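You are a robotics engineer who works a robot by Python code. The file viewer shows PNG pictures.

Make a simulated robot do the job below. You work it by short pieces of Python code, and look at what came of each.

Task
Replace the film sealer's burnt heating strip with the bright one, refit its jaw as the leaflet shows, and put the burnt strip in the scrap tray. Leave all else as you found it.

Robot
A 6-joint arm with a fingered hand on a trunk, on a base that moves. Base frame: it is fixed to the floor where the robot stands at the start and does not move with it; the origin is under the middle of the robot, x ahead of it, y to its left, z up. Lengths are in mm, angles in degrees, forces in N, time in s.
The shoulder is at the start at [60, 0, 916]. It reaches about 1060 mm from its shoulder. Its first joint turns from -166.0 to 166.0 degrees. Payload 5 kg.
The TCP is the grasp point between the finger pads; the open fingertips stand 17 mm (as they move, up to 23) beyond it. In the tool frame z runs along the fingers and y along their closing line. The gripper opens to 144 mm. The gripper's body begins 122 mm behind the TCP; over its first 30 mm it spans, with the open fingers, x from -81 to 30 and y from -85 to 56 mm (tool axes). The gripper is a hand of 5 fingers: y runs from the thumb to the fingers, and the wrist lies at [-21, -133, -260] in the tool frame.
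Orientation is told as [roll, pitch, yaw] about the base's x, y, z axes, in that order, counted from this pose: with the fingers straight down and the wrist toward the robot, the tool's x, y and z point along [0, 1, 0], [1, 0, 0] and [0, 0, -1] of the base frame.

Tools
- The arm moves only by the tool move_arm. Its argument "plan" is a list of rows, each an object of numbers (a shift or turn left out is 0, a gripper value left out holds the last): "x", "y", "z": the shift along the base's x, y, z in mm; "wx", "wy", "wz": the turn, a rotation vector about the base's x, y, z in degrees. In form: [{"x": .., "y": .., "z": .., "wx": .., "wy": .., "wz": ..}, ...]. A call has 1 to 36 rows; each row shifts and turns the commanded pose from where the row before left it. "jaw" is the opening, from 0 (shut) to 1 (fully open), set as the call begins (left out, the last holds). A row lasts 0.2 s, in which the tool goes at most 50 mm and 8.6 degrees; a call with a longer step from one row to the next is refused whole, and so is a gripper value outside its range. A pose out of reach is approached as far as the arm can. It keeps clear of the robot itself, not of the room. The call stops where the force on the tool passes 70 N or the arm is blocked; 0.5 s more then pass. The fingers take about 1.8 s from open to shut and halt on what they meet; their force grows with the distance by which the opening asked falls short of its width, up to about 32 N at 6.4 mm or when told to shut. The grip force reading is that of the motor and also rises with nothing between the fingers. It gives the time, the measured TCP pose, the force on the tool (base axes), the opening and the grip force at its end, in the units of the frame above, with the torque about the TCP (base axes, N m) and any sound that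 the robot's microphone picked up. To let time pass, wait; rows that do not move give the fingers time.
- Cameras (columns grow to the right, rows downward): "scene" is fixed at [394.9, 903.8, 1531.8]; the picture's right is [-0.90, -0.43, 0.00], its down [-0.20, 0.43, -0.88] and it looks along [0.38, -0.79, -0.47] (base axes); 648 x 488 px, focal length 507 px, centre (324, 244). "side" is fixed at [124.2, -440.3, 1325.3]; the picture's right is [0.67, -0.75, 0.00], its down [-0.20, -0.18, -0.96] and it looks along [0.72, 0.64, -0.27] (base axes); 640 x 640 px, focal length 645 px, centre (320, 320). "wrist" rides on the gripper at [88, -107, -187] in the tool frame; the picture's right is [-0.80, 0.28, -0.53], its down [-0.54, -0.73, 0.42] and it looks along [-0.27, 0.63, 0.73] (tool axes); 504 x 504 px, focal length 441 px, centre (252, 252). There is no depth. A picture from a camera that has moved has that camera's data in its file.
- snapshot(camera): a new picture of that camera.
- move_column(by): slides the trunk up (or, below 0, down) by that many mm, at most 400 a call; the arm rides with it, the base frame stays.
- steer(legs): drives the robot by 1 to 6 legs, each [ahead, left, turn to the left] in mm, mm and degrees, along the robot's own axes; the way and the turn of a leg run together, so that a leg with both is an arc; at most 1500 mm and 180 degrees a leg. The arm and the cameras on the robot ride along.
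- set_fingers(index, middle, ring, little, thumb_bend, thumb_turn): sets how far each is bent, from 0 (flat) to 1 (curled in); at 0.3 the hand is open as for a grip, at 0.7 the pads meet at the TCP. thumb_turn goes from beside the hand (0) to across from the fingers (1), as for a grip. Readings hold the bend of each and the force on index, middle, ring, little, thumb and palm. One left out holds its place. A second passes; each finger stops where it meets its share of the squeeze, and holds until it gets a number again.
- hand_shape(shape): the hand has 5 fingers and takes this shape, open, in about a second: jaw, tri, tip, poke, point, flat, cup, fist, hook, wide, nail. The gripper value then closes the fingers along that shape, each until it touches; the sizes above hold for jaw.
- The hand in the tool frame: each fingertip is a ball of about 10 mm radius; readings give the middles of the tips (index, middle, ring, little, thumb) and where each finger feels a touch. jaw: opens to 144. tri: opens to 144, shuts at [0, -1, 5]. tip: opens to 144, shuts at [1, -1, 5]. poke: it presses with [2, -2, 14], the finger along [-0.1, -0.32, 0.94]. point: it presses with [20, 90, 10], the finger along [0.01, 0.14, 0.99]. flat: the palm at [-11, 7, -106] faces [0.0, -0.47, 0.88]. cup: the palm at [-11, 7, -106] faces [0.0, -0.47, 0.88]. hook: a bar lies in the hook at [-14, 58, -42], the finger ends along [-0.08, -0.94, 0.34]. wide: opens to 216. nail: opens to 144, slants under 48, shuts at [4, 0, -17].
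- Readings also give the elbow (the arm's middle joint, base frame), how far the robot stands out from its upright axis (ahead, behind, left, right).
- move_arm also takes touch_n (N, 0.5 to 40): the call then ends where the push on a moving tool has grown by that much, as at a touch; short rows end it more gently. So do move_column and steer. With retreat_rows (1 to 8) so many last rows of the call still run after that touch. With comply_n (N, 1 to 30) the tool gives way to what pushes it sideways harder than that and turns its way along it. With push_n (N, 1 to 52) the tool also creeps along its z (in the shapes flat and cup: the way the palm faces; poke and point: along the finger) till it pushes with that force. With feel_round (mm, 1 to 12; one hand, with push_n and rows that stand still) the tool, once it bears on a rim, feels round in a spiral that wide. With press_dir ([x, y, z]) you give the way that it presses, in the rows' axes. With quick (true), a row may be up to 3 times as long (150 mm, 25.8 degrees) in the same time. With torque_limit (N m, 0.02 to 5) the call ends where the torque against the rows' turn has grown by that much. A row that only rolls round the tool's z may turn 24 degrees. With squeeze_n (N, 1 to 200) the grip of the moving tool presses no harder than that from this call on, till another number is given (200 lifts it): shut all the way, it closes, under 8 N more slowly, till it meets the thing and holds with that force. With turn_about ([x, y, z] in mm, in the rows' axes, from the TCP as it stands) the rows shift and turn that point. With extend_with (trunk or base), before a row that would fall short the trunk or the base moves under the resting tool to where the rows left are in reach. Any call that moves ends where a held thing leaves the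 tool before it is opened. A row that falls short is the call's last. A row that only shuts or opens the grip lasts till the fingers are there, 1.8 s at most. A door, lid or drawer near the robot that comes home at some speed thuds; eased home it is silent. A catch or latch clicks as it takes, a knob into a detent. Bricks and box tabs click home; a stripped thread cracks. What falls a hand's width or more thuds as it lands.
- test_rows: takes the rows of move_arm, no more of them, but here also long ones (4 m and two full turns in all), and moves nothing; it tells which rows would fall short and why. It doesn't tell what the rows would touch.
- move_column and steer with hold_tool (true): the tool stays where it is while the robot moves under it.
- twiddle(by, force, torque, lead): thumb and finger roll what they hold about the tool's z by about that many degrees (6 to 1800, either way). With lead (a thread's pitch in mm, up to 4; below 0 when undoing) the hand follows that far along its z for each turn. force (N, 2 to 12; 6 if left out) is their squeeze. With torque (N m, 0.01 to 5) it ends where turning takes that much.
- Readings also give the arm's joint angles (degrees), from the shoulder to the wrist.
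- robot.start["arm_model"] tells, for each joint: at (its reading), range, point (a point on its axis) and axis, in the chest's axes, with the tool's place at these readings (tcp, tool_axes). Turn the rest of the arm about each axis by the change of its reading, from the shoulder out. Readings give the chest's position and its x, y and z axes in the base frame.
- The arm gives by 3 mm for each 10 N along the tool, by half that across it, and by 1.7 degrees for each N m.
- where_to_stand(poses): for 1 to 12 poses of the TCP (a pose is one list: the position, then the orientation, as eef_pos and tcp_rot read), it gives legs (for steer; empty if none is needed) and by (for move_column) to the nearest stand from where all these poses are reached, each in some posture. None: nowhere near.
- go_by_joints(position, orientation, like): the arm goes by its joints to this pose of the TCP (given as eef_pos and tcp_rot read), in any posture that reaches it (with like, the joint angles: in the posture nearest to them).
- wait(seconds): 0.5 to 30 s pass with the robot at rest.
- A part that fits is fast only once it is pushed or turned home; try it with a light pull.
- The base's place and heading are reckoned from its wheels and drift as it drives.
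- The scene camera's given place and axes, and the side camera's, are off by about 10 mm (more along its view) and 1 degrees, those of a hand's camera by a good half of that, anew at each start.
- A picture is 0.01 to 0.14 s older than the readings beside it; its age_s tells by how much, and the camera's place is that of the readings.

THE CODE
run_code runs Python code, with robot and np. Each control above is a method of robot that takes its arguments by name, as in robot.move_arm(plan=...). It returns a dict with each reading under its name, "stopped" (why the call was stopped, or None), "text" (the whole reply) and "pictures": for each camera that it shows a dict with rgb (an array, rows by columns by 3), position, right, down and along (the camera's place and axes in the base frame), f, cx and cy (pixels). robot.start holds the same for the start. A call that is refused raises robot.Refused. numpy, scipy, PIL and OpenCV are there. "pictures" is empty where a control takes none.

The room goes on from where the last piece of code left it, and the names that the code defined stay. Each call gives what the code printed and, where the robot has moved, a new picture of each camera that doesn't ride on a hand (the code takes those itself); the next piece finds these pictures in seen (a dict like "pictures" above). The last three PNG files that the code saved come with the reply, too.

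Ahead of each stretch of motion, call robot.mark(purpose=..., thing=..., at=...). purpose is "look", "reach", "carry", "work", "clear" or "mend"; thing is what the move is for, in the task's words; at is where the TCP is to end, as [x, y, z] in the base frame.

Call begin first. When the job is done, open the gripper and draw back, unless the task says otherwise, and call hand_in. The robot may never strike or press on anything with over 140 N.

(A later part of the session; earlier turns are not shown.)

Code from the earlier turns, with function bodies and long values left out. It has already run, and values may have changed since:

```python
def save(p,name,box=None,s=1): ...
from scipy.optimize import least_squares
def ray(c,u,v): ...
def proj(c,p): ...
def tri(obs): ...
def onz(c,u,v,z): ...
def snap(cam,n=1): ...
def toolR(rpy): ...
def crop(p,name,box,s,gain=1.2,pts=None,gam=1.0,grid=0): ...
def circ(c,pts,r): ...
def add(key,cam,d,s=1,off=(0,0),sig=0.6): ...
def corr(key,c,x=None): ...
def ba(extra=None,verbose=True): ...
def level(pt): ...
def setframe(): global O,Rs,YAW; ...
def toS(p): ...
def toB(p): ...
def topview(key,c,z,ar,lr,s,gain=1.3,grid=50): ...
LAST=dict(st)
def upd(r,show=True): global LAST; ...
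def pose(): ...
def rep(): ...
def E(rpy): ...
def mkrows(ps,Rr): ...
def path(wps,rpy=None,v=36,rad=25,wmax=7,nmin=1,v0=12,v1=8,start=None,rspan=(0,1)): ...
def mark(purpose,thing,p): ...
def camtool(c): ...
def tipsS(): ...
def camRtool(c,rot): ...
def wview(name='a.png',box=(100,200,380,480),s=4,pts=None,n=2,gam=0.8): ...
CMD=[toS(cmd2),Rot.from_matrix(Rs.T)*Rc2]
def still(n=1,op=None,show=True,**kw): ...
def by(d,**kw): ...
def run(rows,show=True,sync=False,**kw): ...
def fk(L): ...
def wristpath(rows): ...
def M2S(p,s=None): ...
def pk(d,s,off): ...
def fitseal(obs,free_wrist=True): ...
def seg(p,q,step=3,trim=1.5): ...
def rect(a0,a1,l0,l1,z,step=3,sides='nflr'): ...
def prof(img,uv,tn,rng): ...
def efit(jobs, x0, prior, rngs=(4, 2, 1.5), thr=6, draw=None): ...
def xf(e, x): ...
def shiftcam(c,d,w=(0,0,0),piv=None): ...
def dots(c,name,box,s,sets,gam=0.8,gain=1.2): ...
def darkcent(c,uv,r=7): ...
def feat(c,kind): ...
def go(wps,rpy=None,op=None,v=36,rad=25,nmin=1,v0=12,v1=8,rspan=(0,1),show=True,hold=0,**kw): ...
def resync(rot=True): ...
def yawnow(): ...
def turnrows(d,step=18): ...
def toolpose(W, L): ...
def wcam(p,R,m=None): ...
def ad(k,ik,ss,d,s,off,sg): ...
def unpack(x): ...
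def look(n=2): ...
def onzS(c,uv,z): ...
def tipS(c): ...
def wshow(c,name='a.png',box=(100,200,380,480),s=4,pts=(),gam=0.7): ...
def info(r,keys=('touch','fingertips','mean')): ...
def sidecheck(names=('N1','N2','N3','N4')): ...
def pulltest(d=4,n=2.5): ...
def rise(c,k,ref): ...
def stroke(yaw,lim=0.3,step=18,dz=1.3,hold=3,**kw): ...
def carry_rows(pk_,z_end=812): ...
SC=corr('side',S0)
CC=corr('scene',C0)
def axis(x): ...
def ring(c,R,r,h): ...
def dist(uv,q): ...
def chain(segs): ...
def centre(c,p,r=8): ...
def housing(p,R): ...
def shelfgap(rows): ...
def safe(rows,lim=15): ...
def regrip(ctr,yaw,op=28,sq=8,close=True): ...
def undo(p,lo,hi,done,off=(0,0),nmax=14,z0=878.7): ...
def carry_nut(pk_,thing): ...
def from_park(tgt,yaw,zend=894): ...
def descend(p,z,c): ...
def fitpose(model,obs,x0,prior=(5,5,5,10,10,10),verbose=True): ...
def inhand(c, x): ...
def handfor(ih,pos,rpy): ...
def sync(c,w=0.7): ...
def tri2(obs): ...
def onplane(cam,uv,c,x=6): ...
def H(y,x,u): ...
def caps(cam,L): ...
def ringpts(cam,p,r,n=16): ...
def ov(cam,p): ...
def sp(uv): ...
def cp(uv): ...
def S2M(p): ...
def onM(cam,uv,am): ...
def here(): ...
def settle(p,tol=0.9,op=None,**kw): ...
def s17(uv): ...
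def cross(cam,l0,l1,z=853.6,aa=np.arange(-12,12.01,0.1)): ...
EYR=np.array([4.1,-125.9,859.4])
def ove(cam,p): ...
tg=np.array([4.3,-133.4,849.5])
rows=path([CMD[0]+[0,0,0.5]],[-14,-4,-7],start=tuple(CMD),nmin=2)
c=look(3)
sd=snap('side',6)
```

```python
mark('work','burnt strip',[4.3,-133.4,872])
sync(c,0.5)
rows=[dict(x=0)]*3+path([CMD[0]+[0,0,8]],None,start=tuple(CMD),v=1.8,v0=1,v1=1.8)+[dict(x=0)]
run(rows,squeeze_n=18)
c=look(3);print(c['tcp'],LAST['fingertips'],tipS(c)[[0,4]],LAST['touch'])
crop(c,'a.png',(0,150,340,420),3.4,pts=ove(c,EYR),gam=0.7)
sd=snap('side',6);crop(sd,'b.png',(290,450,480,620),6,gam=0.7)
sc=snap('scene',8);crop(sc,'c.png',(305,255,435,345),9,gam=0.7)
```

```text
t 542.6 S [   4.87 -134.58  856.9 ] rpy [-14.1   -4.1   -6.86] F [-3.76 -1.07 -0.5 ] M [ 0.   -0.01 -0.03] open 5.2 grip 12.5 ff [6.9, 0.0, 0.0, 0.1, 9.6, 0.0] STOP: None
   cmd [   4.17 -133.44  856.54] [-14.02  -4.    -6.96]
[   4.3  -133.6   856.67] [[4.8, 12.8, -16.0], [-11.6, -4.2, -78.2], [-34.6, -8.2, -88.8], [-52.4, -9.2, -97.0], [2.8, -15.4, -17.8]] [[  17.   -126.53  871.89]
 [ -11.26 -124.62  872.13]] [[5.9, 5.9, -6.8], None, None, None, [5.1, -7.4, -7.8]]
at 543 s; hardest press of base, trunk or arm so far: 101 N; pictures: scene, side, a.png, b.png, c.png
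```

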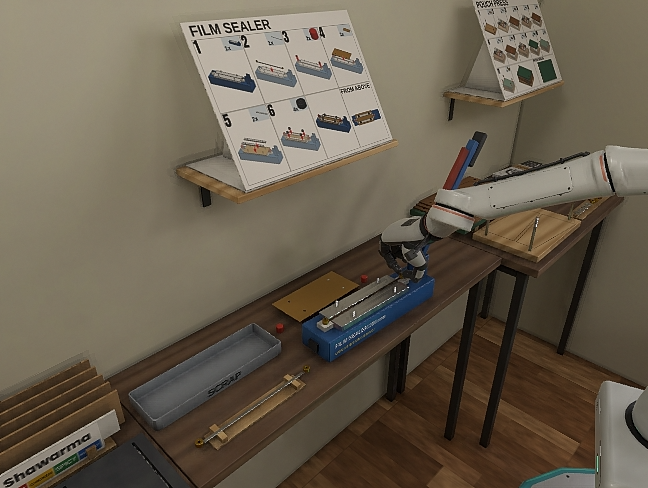

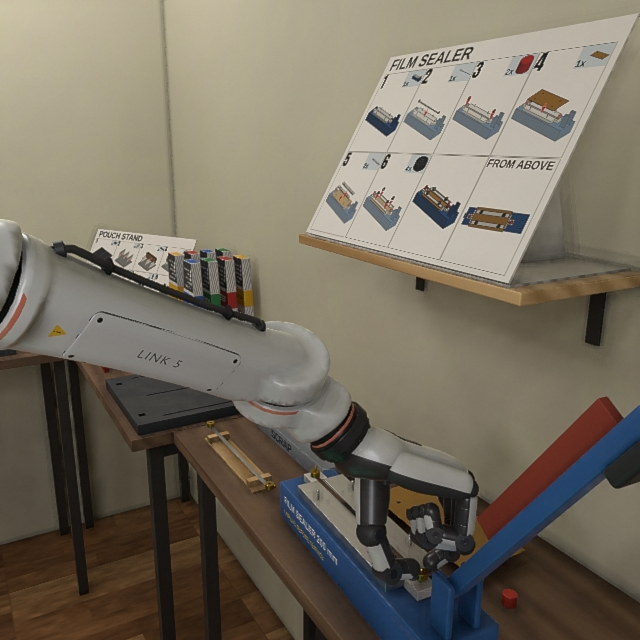

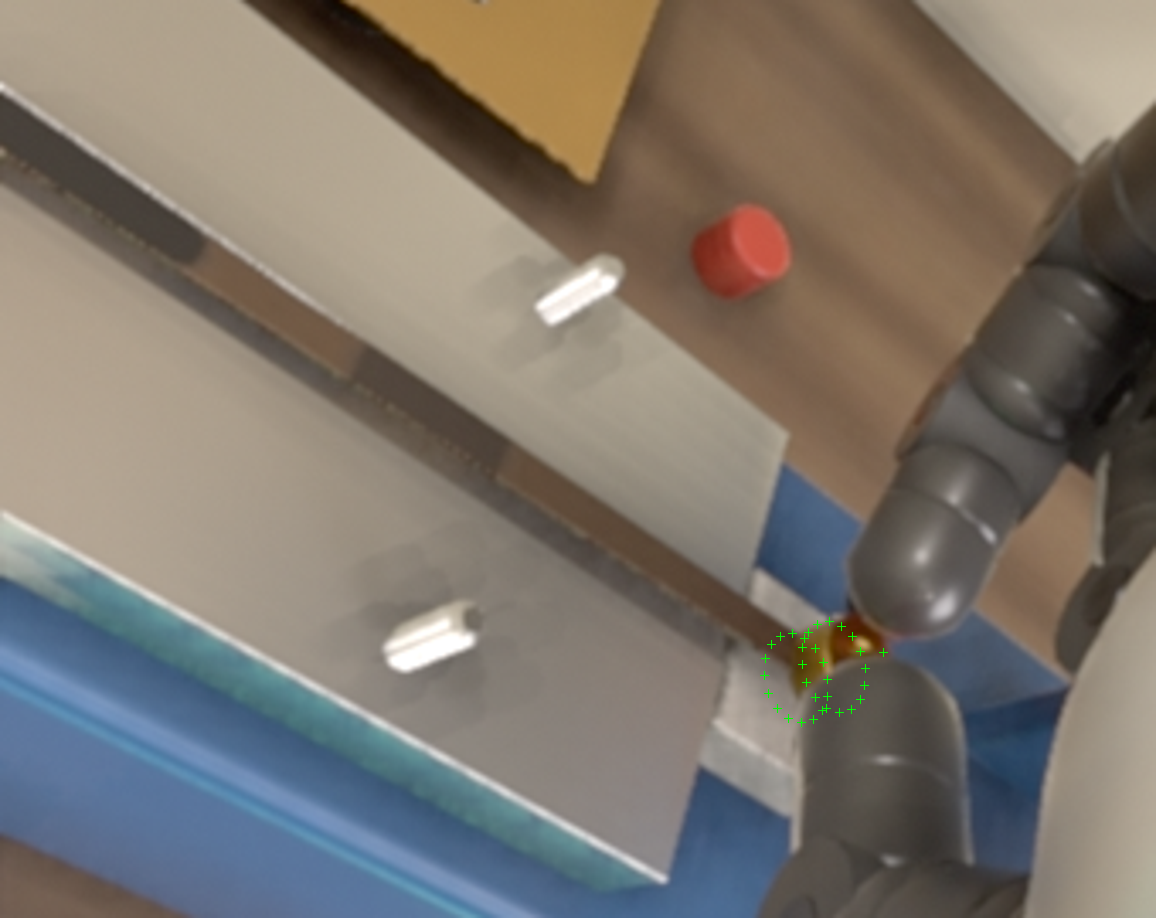

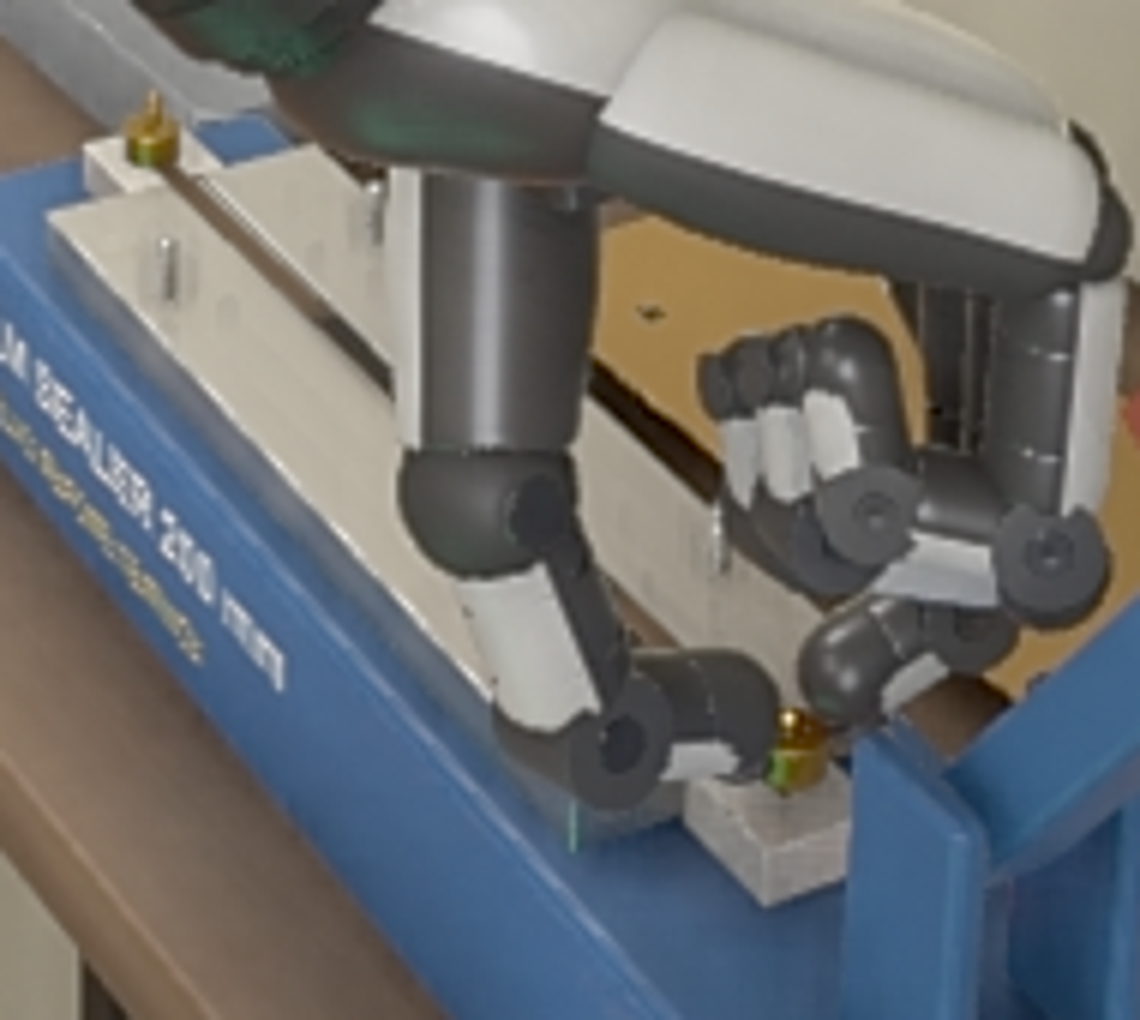

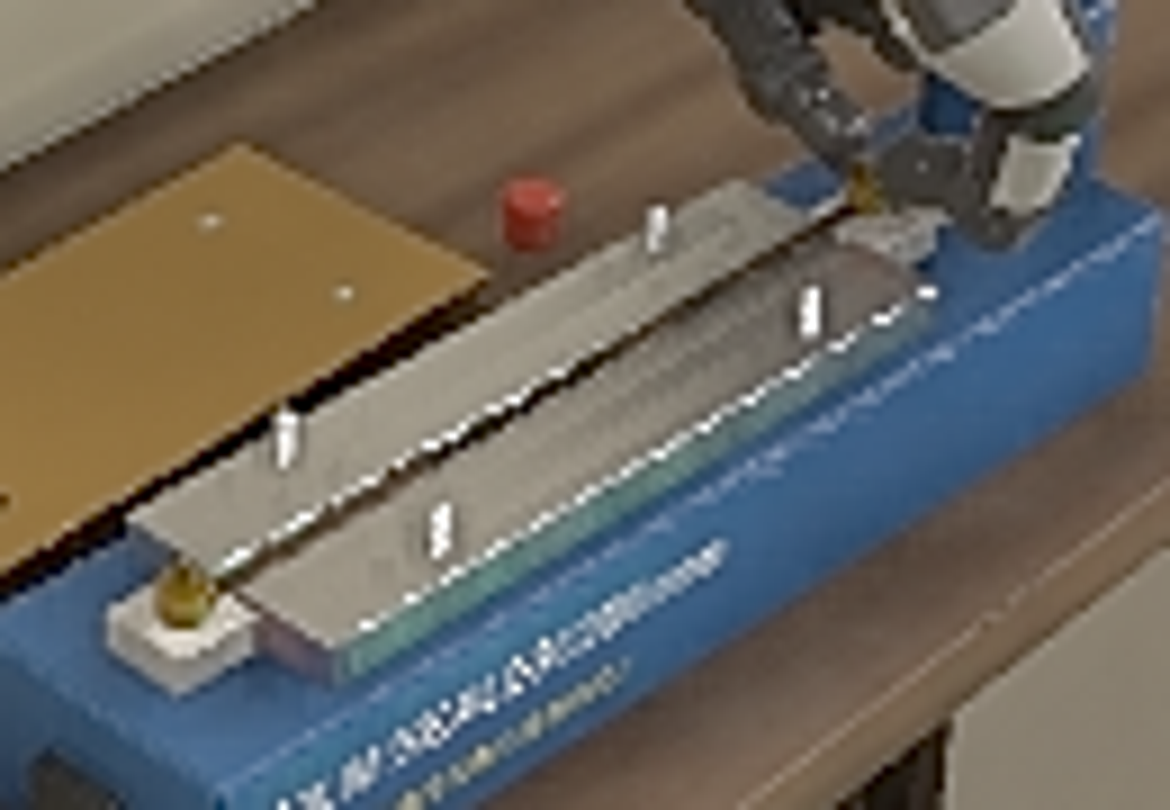

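```python
rows=path([CMD[0]+[-1.3,0,3],CMD[0]+[-1.3,0.8,22]],None,start=tuple(CMD),v=3,v0=1.5,v1=2.5,rad=1)+[dict(x=0)]
run(rows,squeeze_n=14)
c=look(3);print(c['tcp'],LAST['fingertips'],tipS(c)[[0,4]],LAST['touch'])
crop(c,'a.png',(0,150,340,420),3.4,gam=0.7)
sd=snap('side',6);crop(sd,'b.png',(290,450,480,620),6,gam=0.7)
sc=snap('scene',8);crop(sc,'c.png',(305,255,435,345),9,gam=0.7)
```

```text
t 545.0 S [   1.98 -132.93  879.3 ] rpy [-14.1   -4.    -6.96] F [-0.04  0.73 -0.2 ] M [ 0.01 -0.04 -0.02] open 4.6 grip 6.5 ff [5.1, 0.1, 0.0, 0.0, 4.8, 0.0] STOP: None
   cmd [   2.87 -132.64  878.54] [-14.02  -4.    -6.96]
[   2.1  -132.84  879.61] [[4.2, 12.7, -14.4], [-12.1, -3.4, -83.1], [-35.1, -5.7, -92.4], [-52.7, -8.1, -99.2], [4.4, -13.6, -17.6]] [[  14.7  -126.74  893.41]
 [ -11.44 -122.57  894.62]] [[6.7, 6.7, -6.6], None, None, None, [6.5, -6.8, -7.4]]
at 545 s; hardest press of base, trunk or arm so far: 101 N; pictures: scene, side, a.png, b.png, c.png
```

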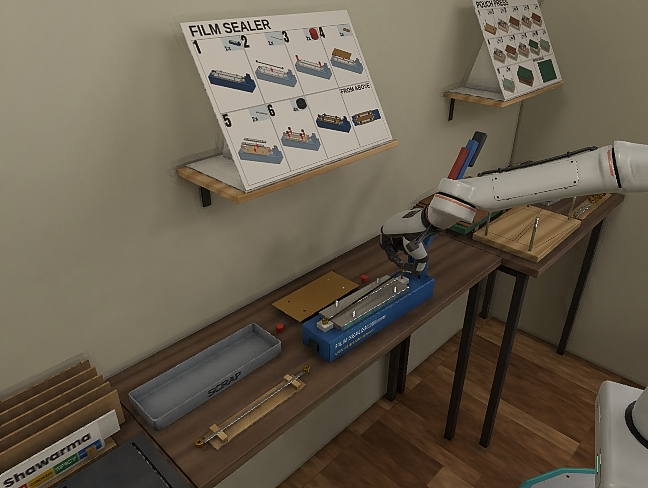

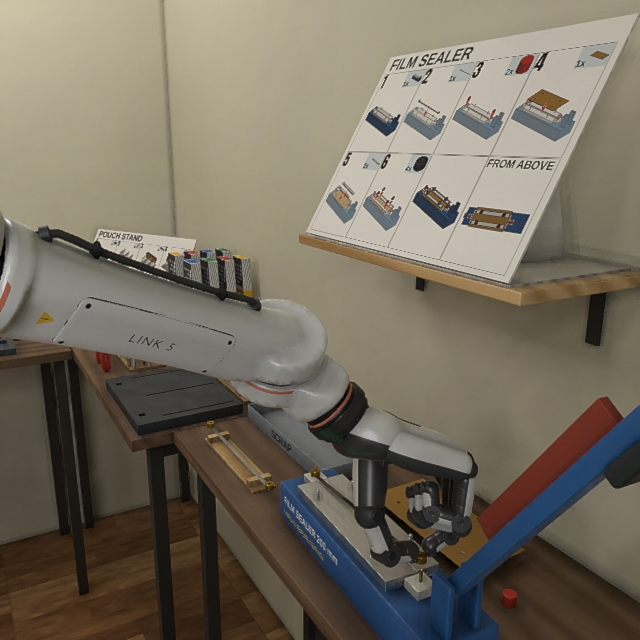

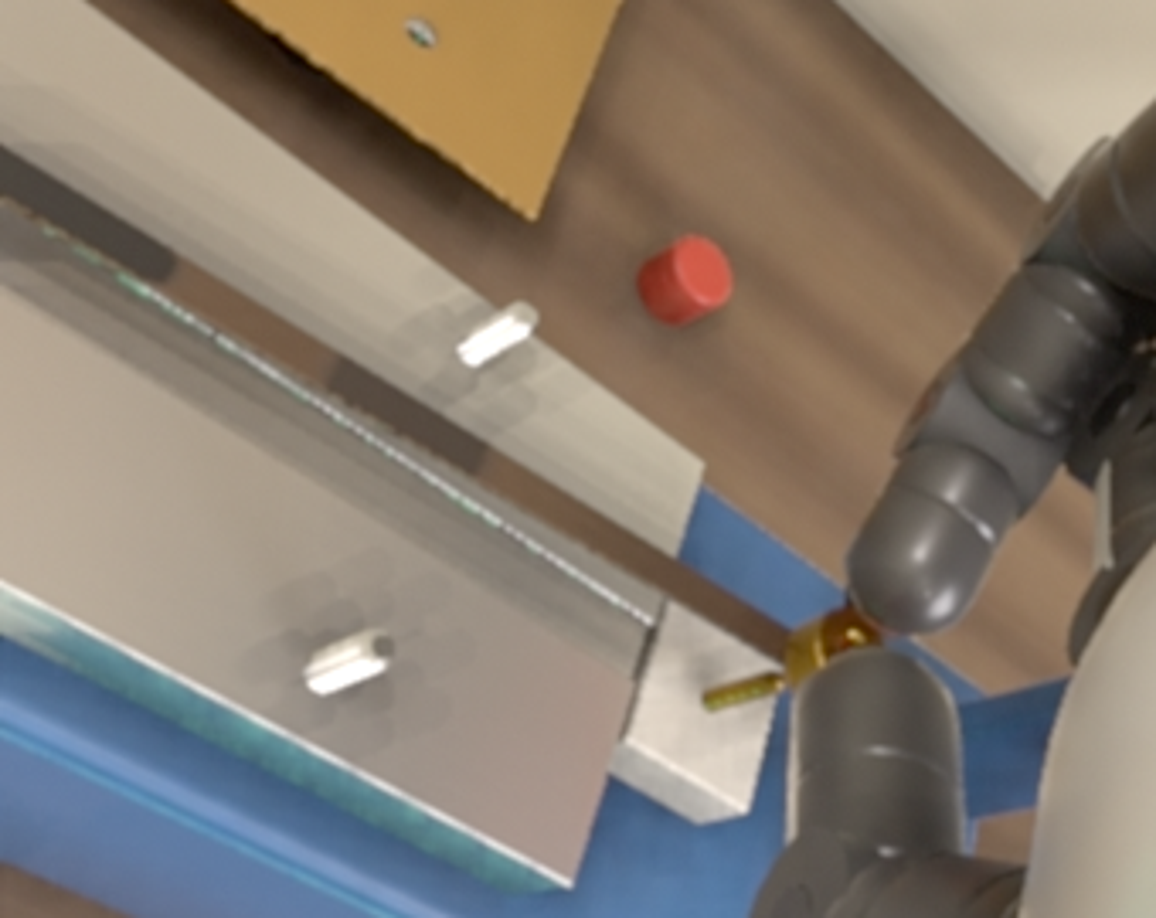

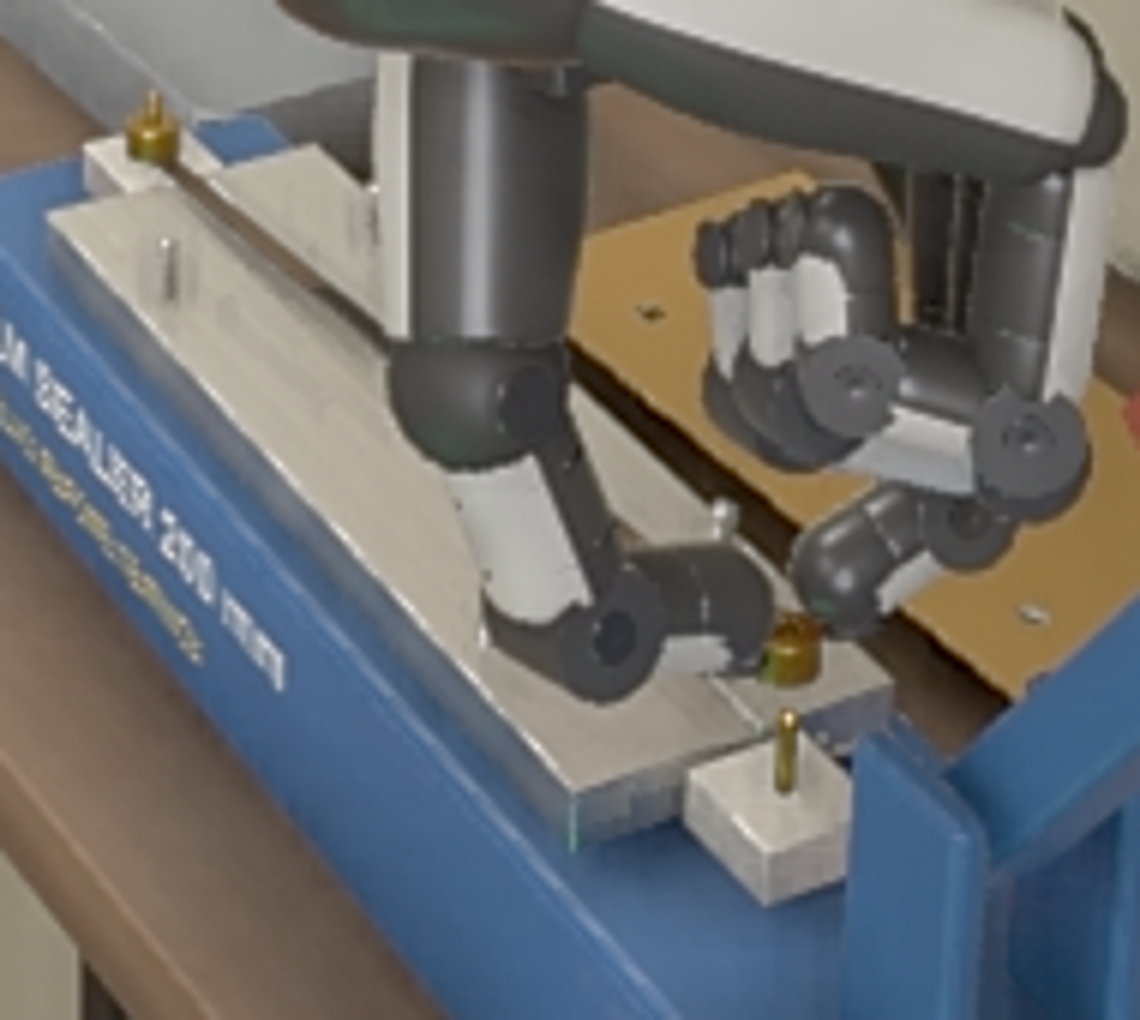

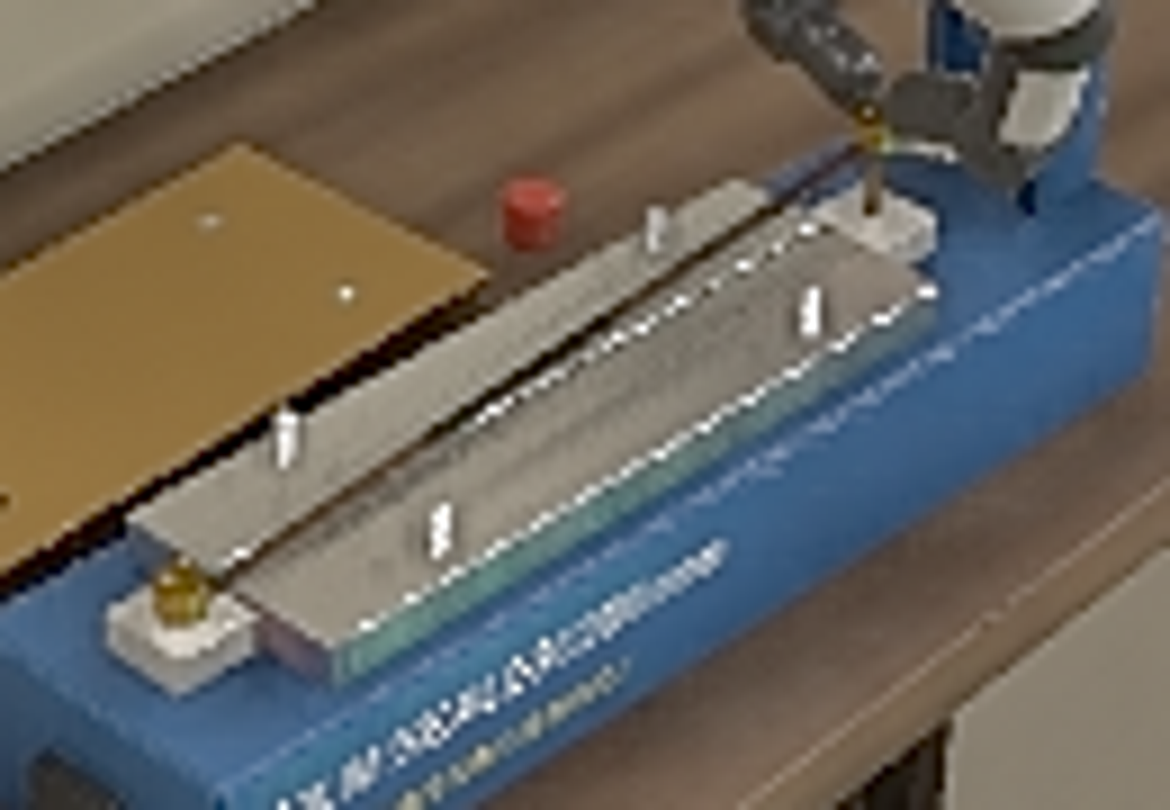

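```python
def w34(uv): return np.array(uv)/3.4+[0,150]
def s6(uv): return np.array(uv)/6+[290,450]
def c9(uv): return np.array(uv)/9+[305,255]
print('N4 tip',onzS(c,w34((527,316)),868),'base',onzS(c,w34((468,356)),853.6),'N3 tip',onzS(c,w34((381,646)),868),'base',onzS(c,w34((316,680)),853.6),'post base',onzS(c,w34((709,701)),851.7))
print('eye centre',tri2([(c,w34((832,645))),(SC,s6((793,655))),(CC,c9((870,133)))]))
# ribbon centre line in the wrist picture
rib=[(778,640),(600,535),(490,470),(335,372),(170,270),(5,172)]
def fitstrip(c,rib,x0,PL,zL=852.0):
    def f(q):
        A=np.array([PL[0],PL[1],zL]);B=np.array([q[0],q[1],q[2]])
        u0,u1=proj(c,toB(A*0.6+B*0.4)),proj(c,toB(B));n=np.array([-(u1-u0)[1],(u1-u0)[0]]);n/=np.linalg.norm(n)
        return np.r_[[(np.array(r)-u1)@n for r in rib],3*(np.linalg.norm(A-B)-258.6),0.05*(q-x0)]
    s=least_squares(f,x0);return s.x,s.fun.round(1)
PL=np.array([16.6,132.6])
print(fitstrip(c,[w34(r) for r in rib],np.array([3,-124.5,878.]),PL))
```

```text
N4 tip [ 33.97 -68.39 868.  ] base [ 32.85 -68.41 853.6 ] N3 tip [-19.94 -65.69 868.  ] base [-21.22 -65.58 853.6 ] post base [   4.23 -127.61  851.7 ]
eye centre (array([   5.87, -125.55,  880.28]), np.float64(0.7847021535317253))
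(array([   3.66, -124.32,  878.39]), array([ 0.5,  0.8,  1. , -0.4, -1.3, -1.1,  0. ,  0. ,  0. ,  0. ]))
at 545 s; hardest press of base, trunk or arm so far: 101 N; pictures: none, as the robot has not moved
```

```python
sync(c,0.6)
tg=CMD[0]+[34.2+0.9,0.2,0.7]
mark('carry','burnt strip',tg+[0,0,-5])
rows=path([CMD[0]+[13,-0.3,0.7],tg],[-14,-4,0.8],start=tuple(CMD),v=7,v0=3,v1=2.5,rad=8)+[dict(x=0)]
run(safe(rows),squeeze_n=14)
c=look(3);print(c['tcp'],LAST['touch'])
N4=np.array([33.4,-68.4,869])
crop(c,'a.png',(40,170,300,400),4.5,gam=0.7,pts=[proj(c,toB([N4[0],N4[1],z])) for z in (853.6,861,869)])
sd=snap('side',6);crop(sd,'b.png',(290,450,480,620),6,gam=0.7)
sc=snap('scene',8);crop(sc,'c.png',(305,255,435,345),9,gam=0.7)
```

```text
t 546.7 S [  37.84 -133.37  879.2 ] rpy [-14.2   -3.7    0.44] F [0.28 0.73 0.2 ] M [0.01 0.01 0.02] open 5.5 grip 6.4 ff [5.8, 0.1, 0.1, 0.0, 5.6, 0.0] STOP: None
   cmd [  37.51 -132.56  879.88] [-14.   -4.    0.8]
[  38.7  -132.92  879.51] [[6.8, 7.2, -5.7], None, None, None, [4.5, -6.3, -7.3]]
at 547 s; hardest press of base, trunk or arm so far: 101 N; pictures: scene, side, a.png, b.png, c.png
```

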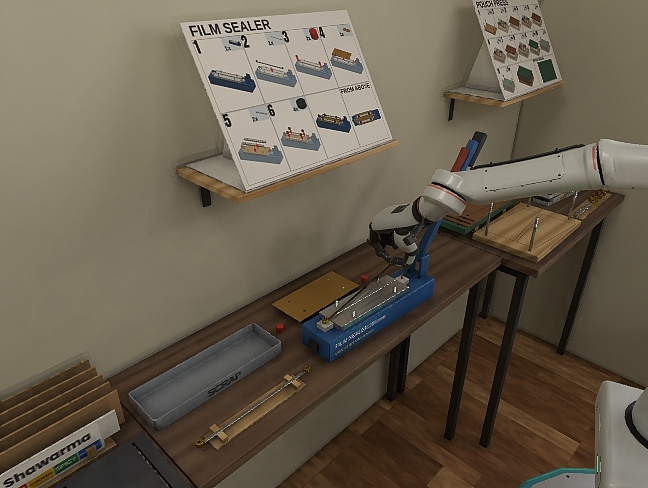

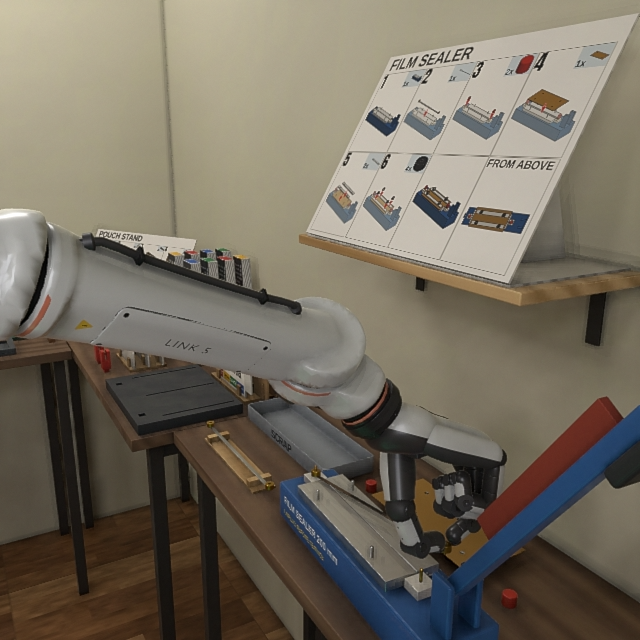

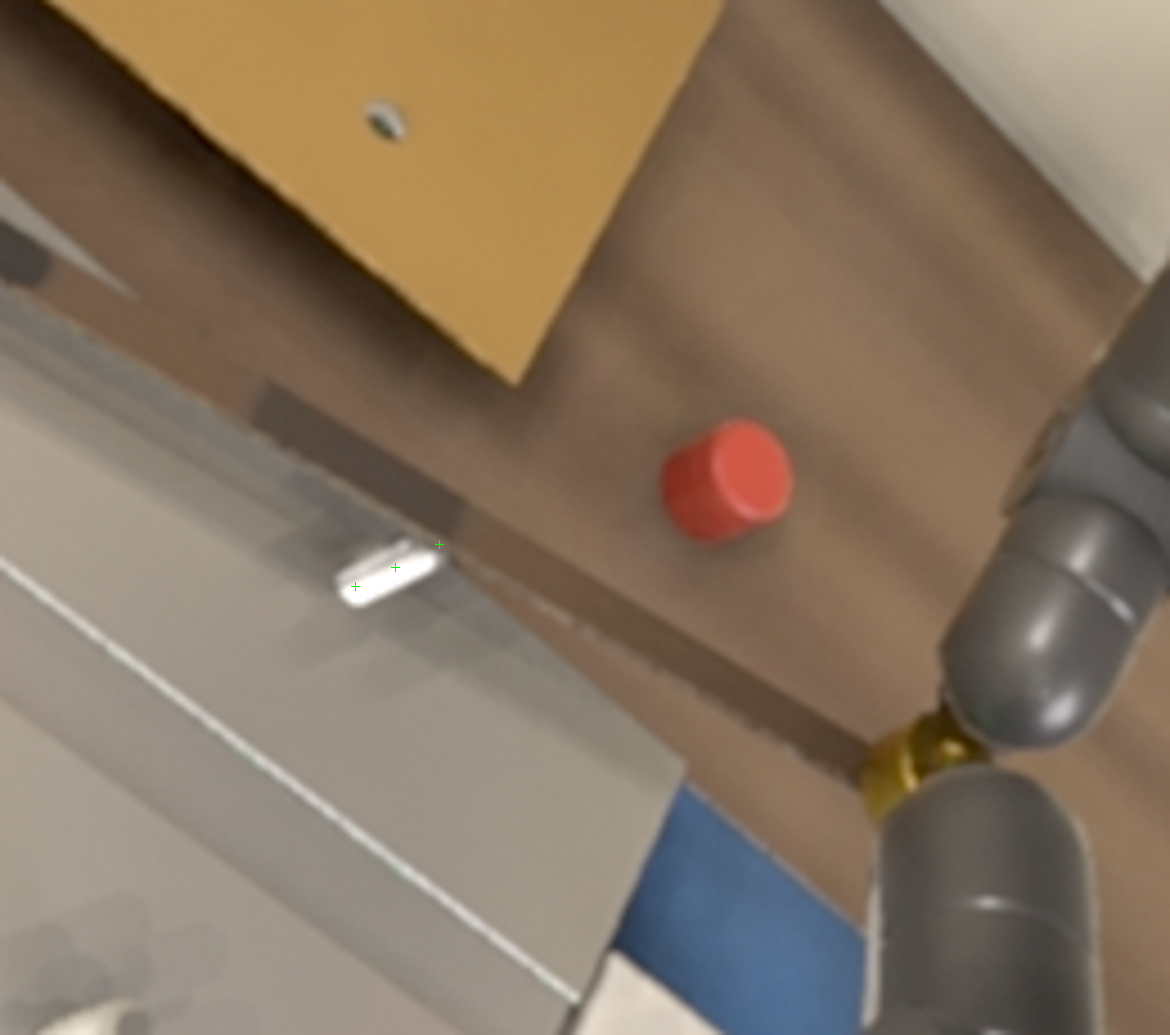

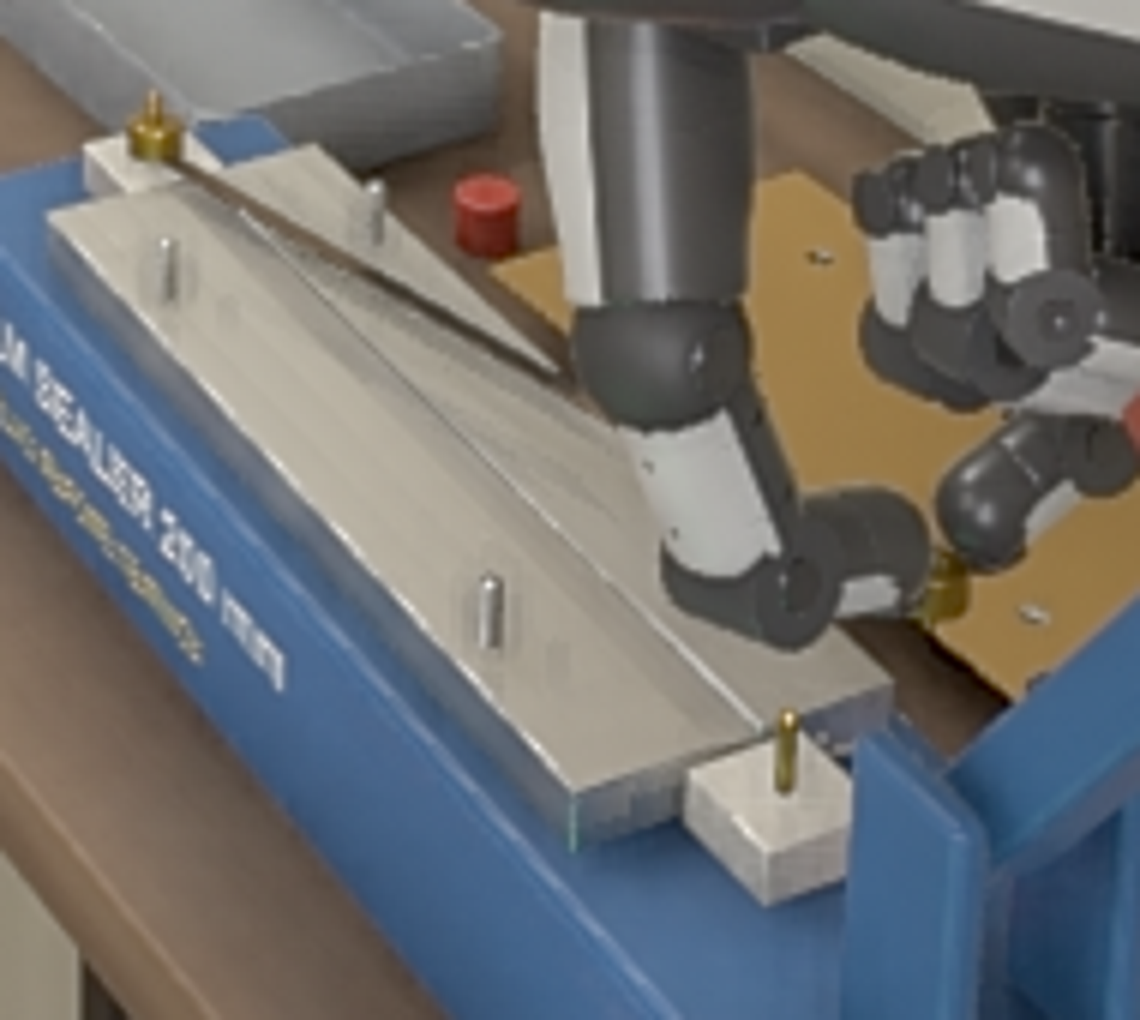

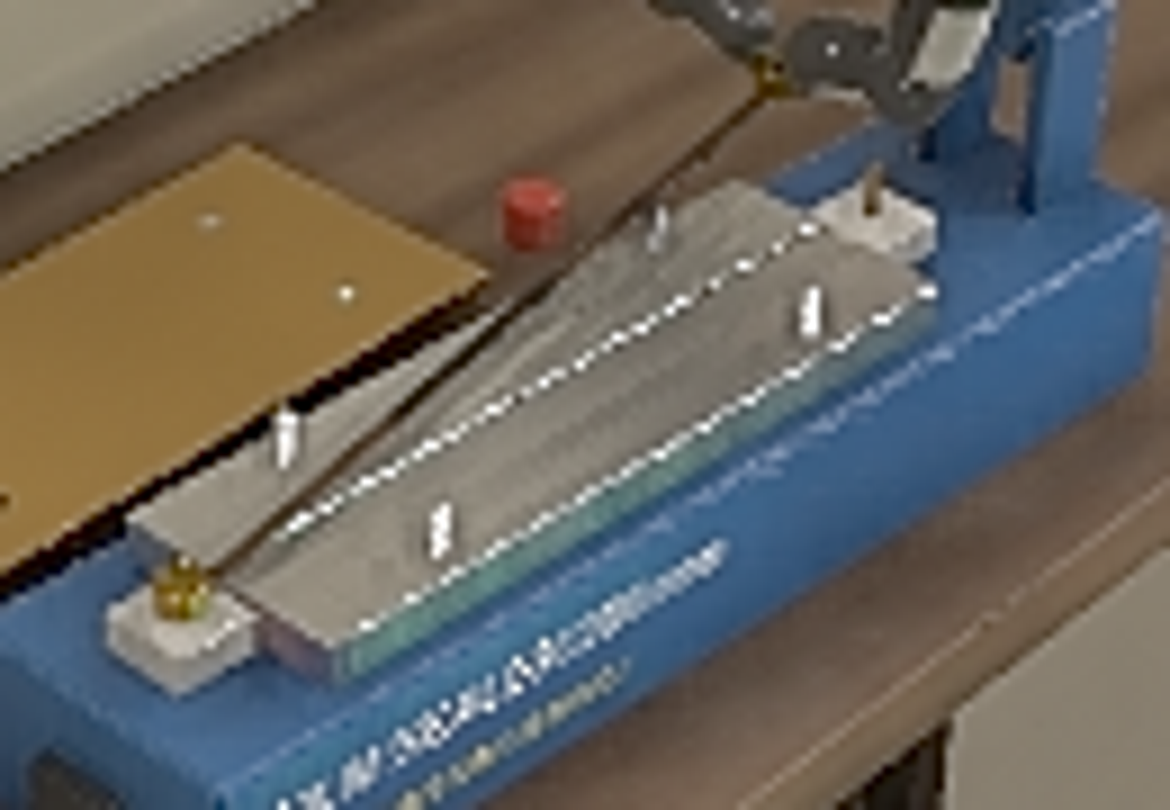

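```python
def w45(uv): return np.array(uv)/4.5+[40,170]
rib=[w45(u) for u in [(257,399),(455,523),(865,765),(44,271)]]
print('stud base',onzS(c,w45((353,590)),853.6))
def fit2(obs,x0,PL,zL=852.2):
    def f(q):
        A=np.array([PL[0]+q[3],PL[1],zL]);B=q[:3];r=[]
        for cam,pts,w in obs:
            u0,u1=proj(cam,toB(A*0.6+B*0.4)),proj(cam,toB(B));n=np.array([-(u1-u0)[1],(u1-u0)[0]]);n/=np.linalg.norm(n)
            r+=[w*(np.array(p)-u1)@n for p in pts]
        return np.r_[r,3*(np.linalg.norm(A-B)-258.6),0.5*(q[2]-x0[2]),0.5*q[3]]
    s=least_squares(f,np.r_[x0,0]);A=np.array([PL[0]+s.x[3],PL[1],zL]);return A,s.x[:3],s.fun.round(1)
for z in (876.5,878.3):
    A,B,res=fit2([(c,rib,1)],np.array([38,-124,z]),PL);t=(A[1]+68.4)/(A[1]-B[1]);print(A,B,res,'at stud',A+t*(B-A))
print(tri2([(c,w45((915,772))),(SC,s6((945,592))),(CC,c9((770,80)))]))
```

```text
stud base [ 32.9  -68.31 853.6 ]
[ 18.28 132.6  852.2 ] [  40.16 -123.92  876.5 ] [-0.4  0.7  0.2 -0.6 -0.   0.   0.8] at stud [ 35.42 -68.4  871.24]
[ 18.28 132.6  852.2 ] [  39.01 -123.84  878.3 ] [-0.4  0.7  0.2 -0.6 -0.   0.   0.8] at stud [ 34.53 -68.4  872.66]
(array([  40.66, -125.12,  879.99]), np.float64(0.30060081585054377))
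at 547 s; hardest press of base, trunk or arm so far: 101 N; pictures: none, as the robot has not moved
```

```python
sync(c,0.5)
h0=0.5*(c['tcp']+pose()[0])
rows=path([CMD[0]+[-2.0,0.3,0],CMD[0]+[-2.0,0.3,-3.2]],None,start=tuple(CMD),v=1.5,v0=1.5,v1=1,rad=0.5)+[dict(x=0)]
run(rows,squeeze_n=14)
c=look(3);print(c['tcp'],c['tcp']-h0,LAST['touch'])
crop(c,'a.png',(40,170,300,400),4.5,gam=0.7,pts=[proj(c,toB([33.0,-68.4,z])) for z in (853.6,861,869)])
sd=snap('side',6);crop(sd,'b.png',(290,450,480,620),6,gam=0.7)
sc=snap('scene',8);crop(sc,'c.png',(305,255,435,345),9,gam=0.7)
```

```text
t 548.2 S [  36.14 -133.96  876.3 ] rpy [-14.1   -3.8    0.34] F [-0.52 -2.5   0.  ] M [ 0.01  0.   -0.05] open 5.3 grip 12.1 ff [9.2, 0.1, 0.0, 0.0, 8.3, 0.1] STOP: None
   cmd [  36.11 -132.44  876.5 ] [-14.1   -3.87   0.62]
[  35.9  -133.31  876.31] [-2.37 -0.16 -3.05] [[7.7, 7.9, -6.3], None, None, None, [6.4, -6.5, -6.4]]
at 548 s; hardest press of base, trunk or arm so far: 101 N; pictures: scene, side, a.png, b.png, c.png
```

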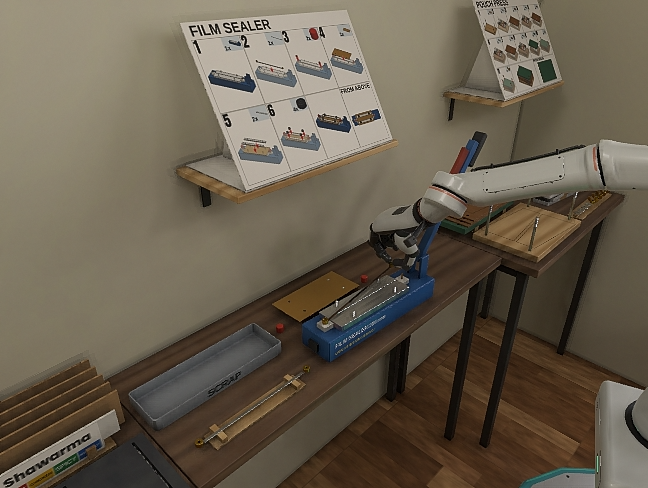

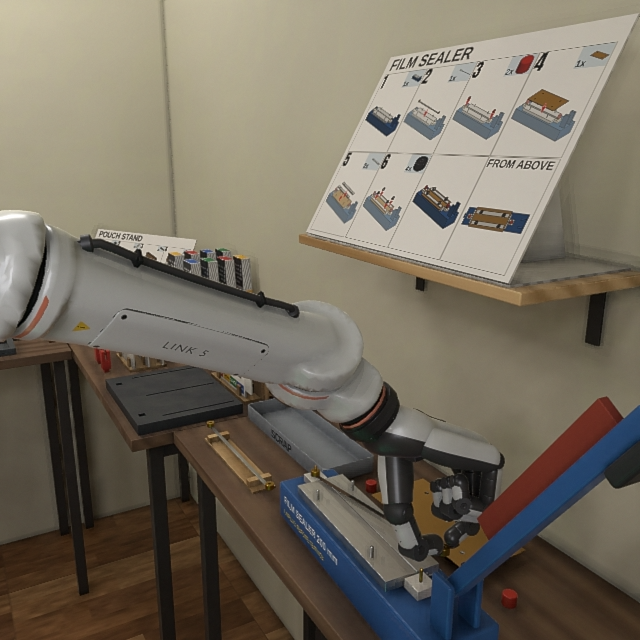

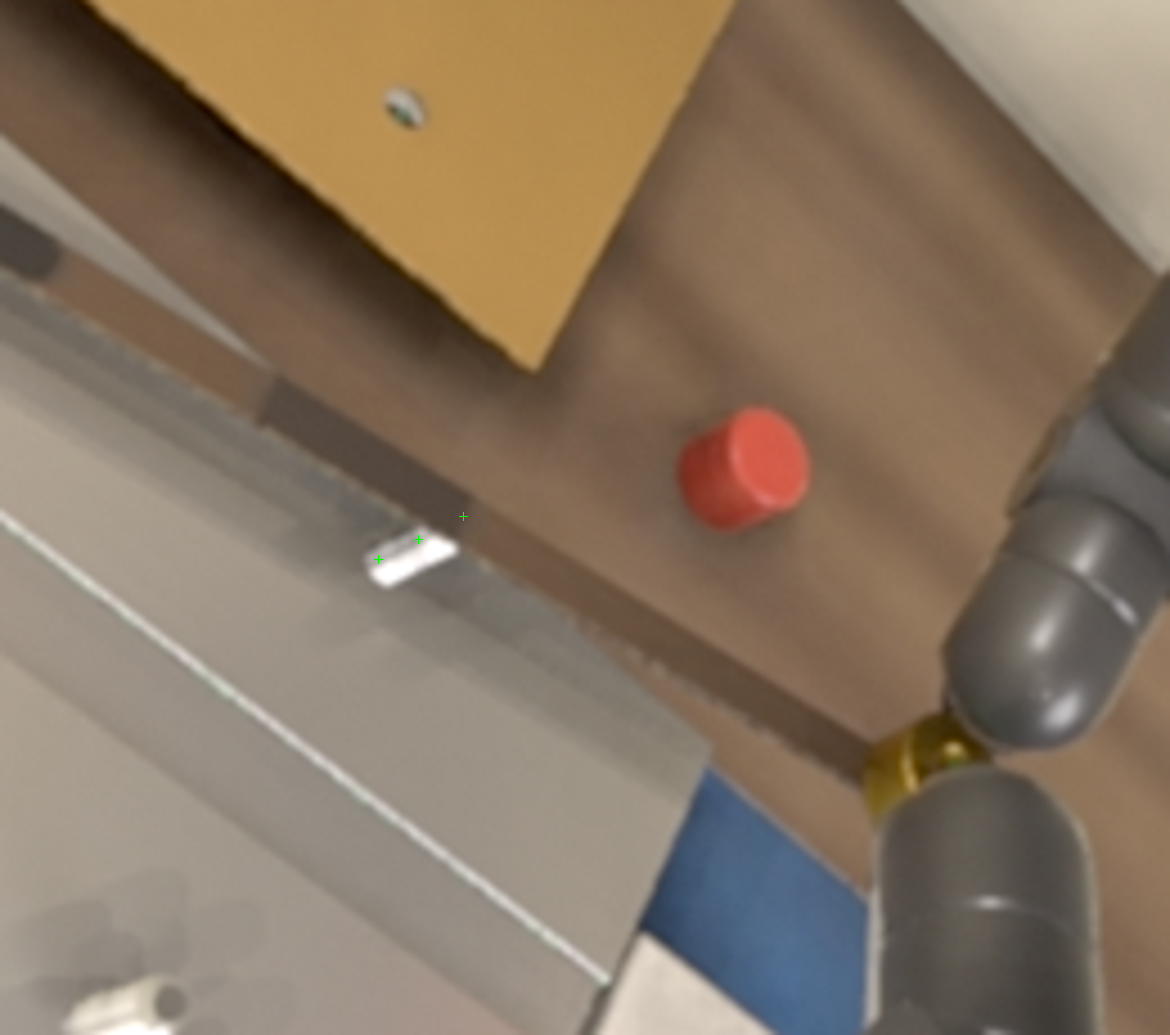

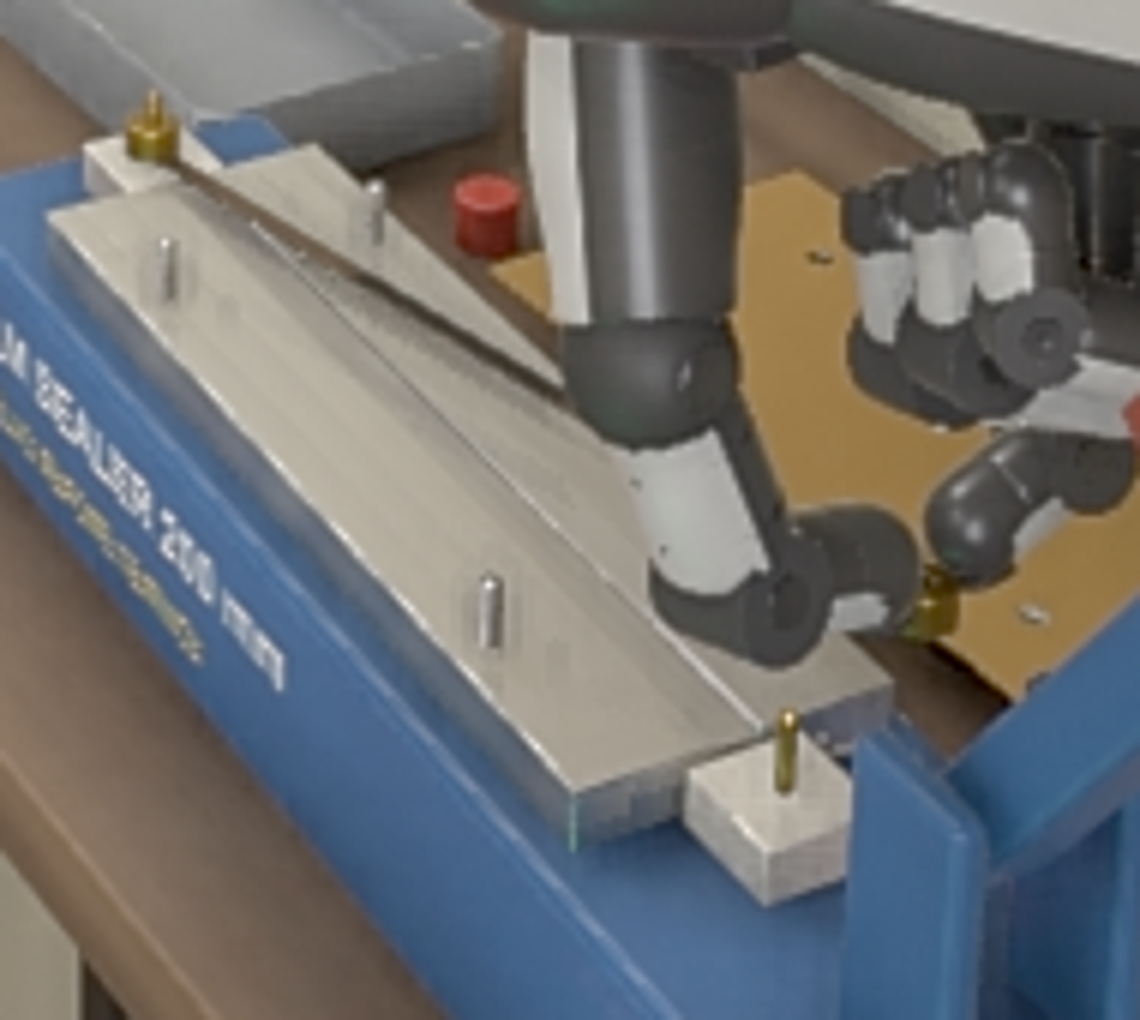

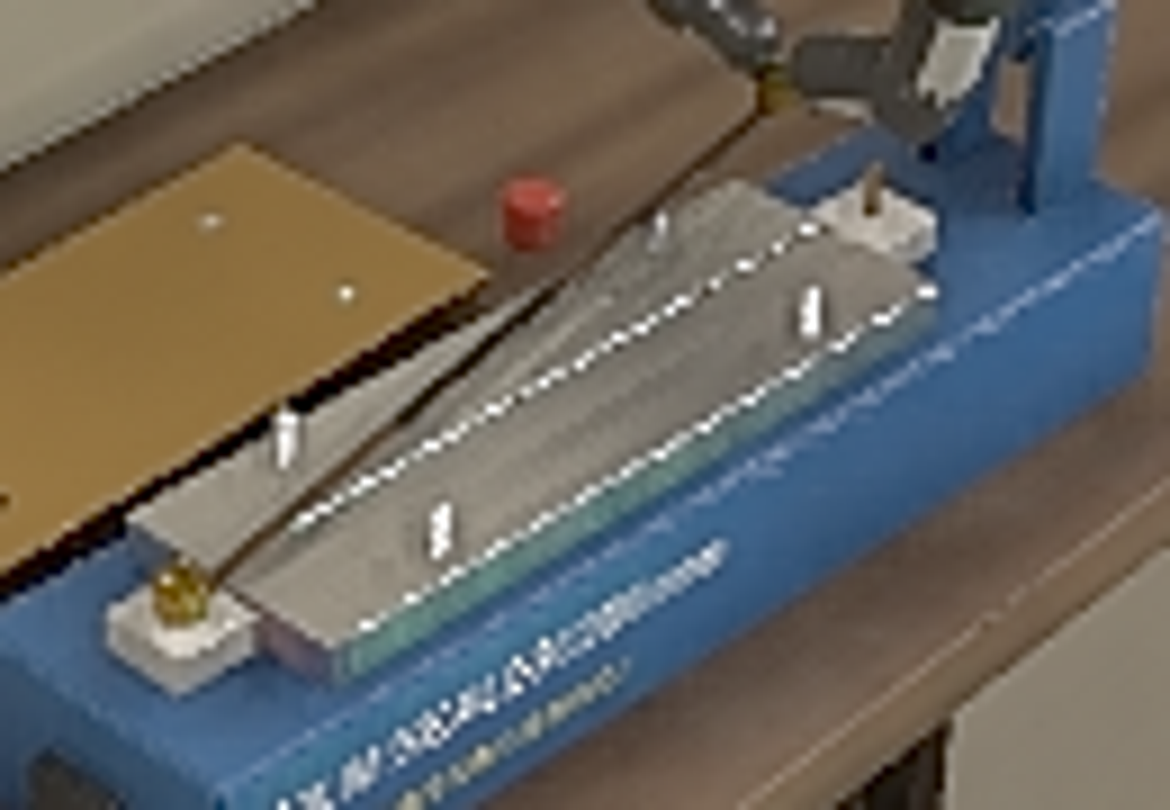

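```python
mark('clear','burnt strip',CMD[0]+[0,0,15])
still(2,op=12)
c=look(3);print(c['tcp'],LAST['touch'])
crop(c,'a.png',(40,170,300,400),4.5,gam=0.7,pts=[proj(c,toB([33.0,-68.4,z])) for z in (853.6,861,869)])
sd=snap('side',6);crop(sd,'b.png',(290,450,480,620),6,gam=0.7)
sc=snap('scene',8);crop(sc,'c.png',(305,255,435,345),9,gam=0.7)
```

```text
t 549.7 S [  36.35 -133.35  876.6 ] rpy [-14.2   -3.8    0.34] F [ 0.34  0.86 -0.7 ] M [0.01 0.   0.01] open 11.8 grip 0.2 ff [0.0, 0.0, 0.1, 0.0, 0.0, 0.0] STOP: None
   cmd [  36.11 -132.44  876.5 ] [-14.1   -3.87   0.62]
[  36.02 -132.74  876.53] [[7.7, 7.9, -6.3], None, None, None, [6.4, -6.5, -6.4]]
at 550 s; hardest press of base, trunk or arm so far: 101 N; pictures: scene, side, a.png, b.png, c.png
```

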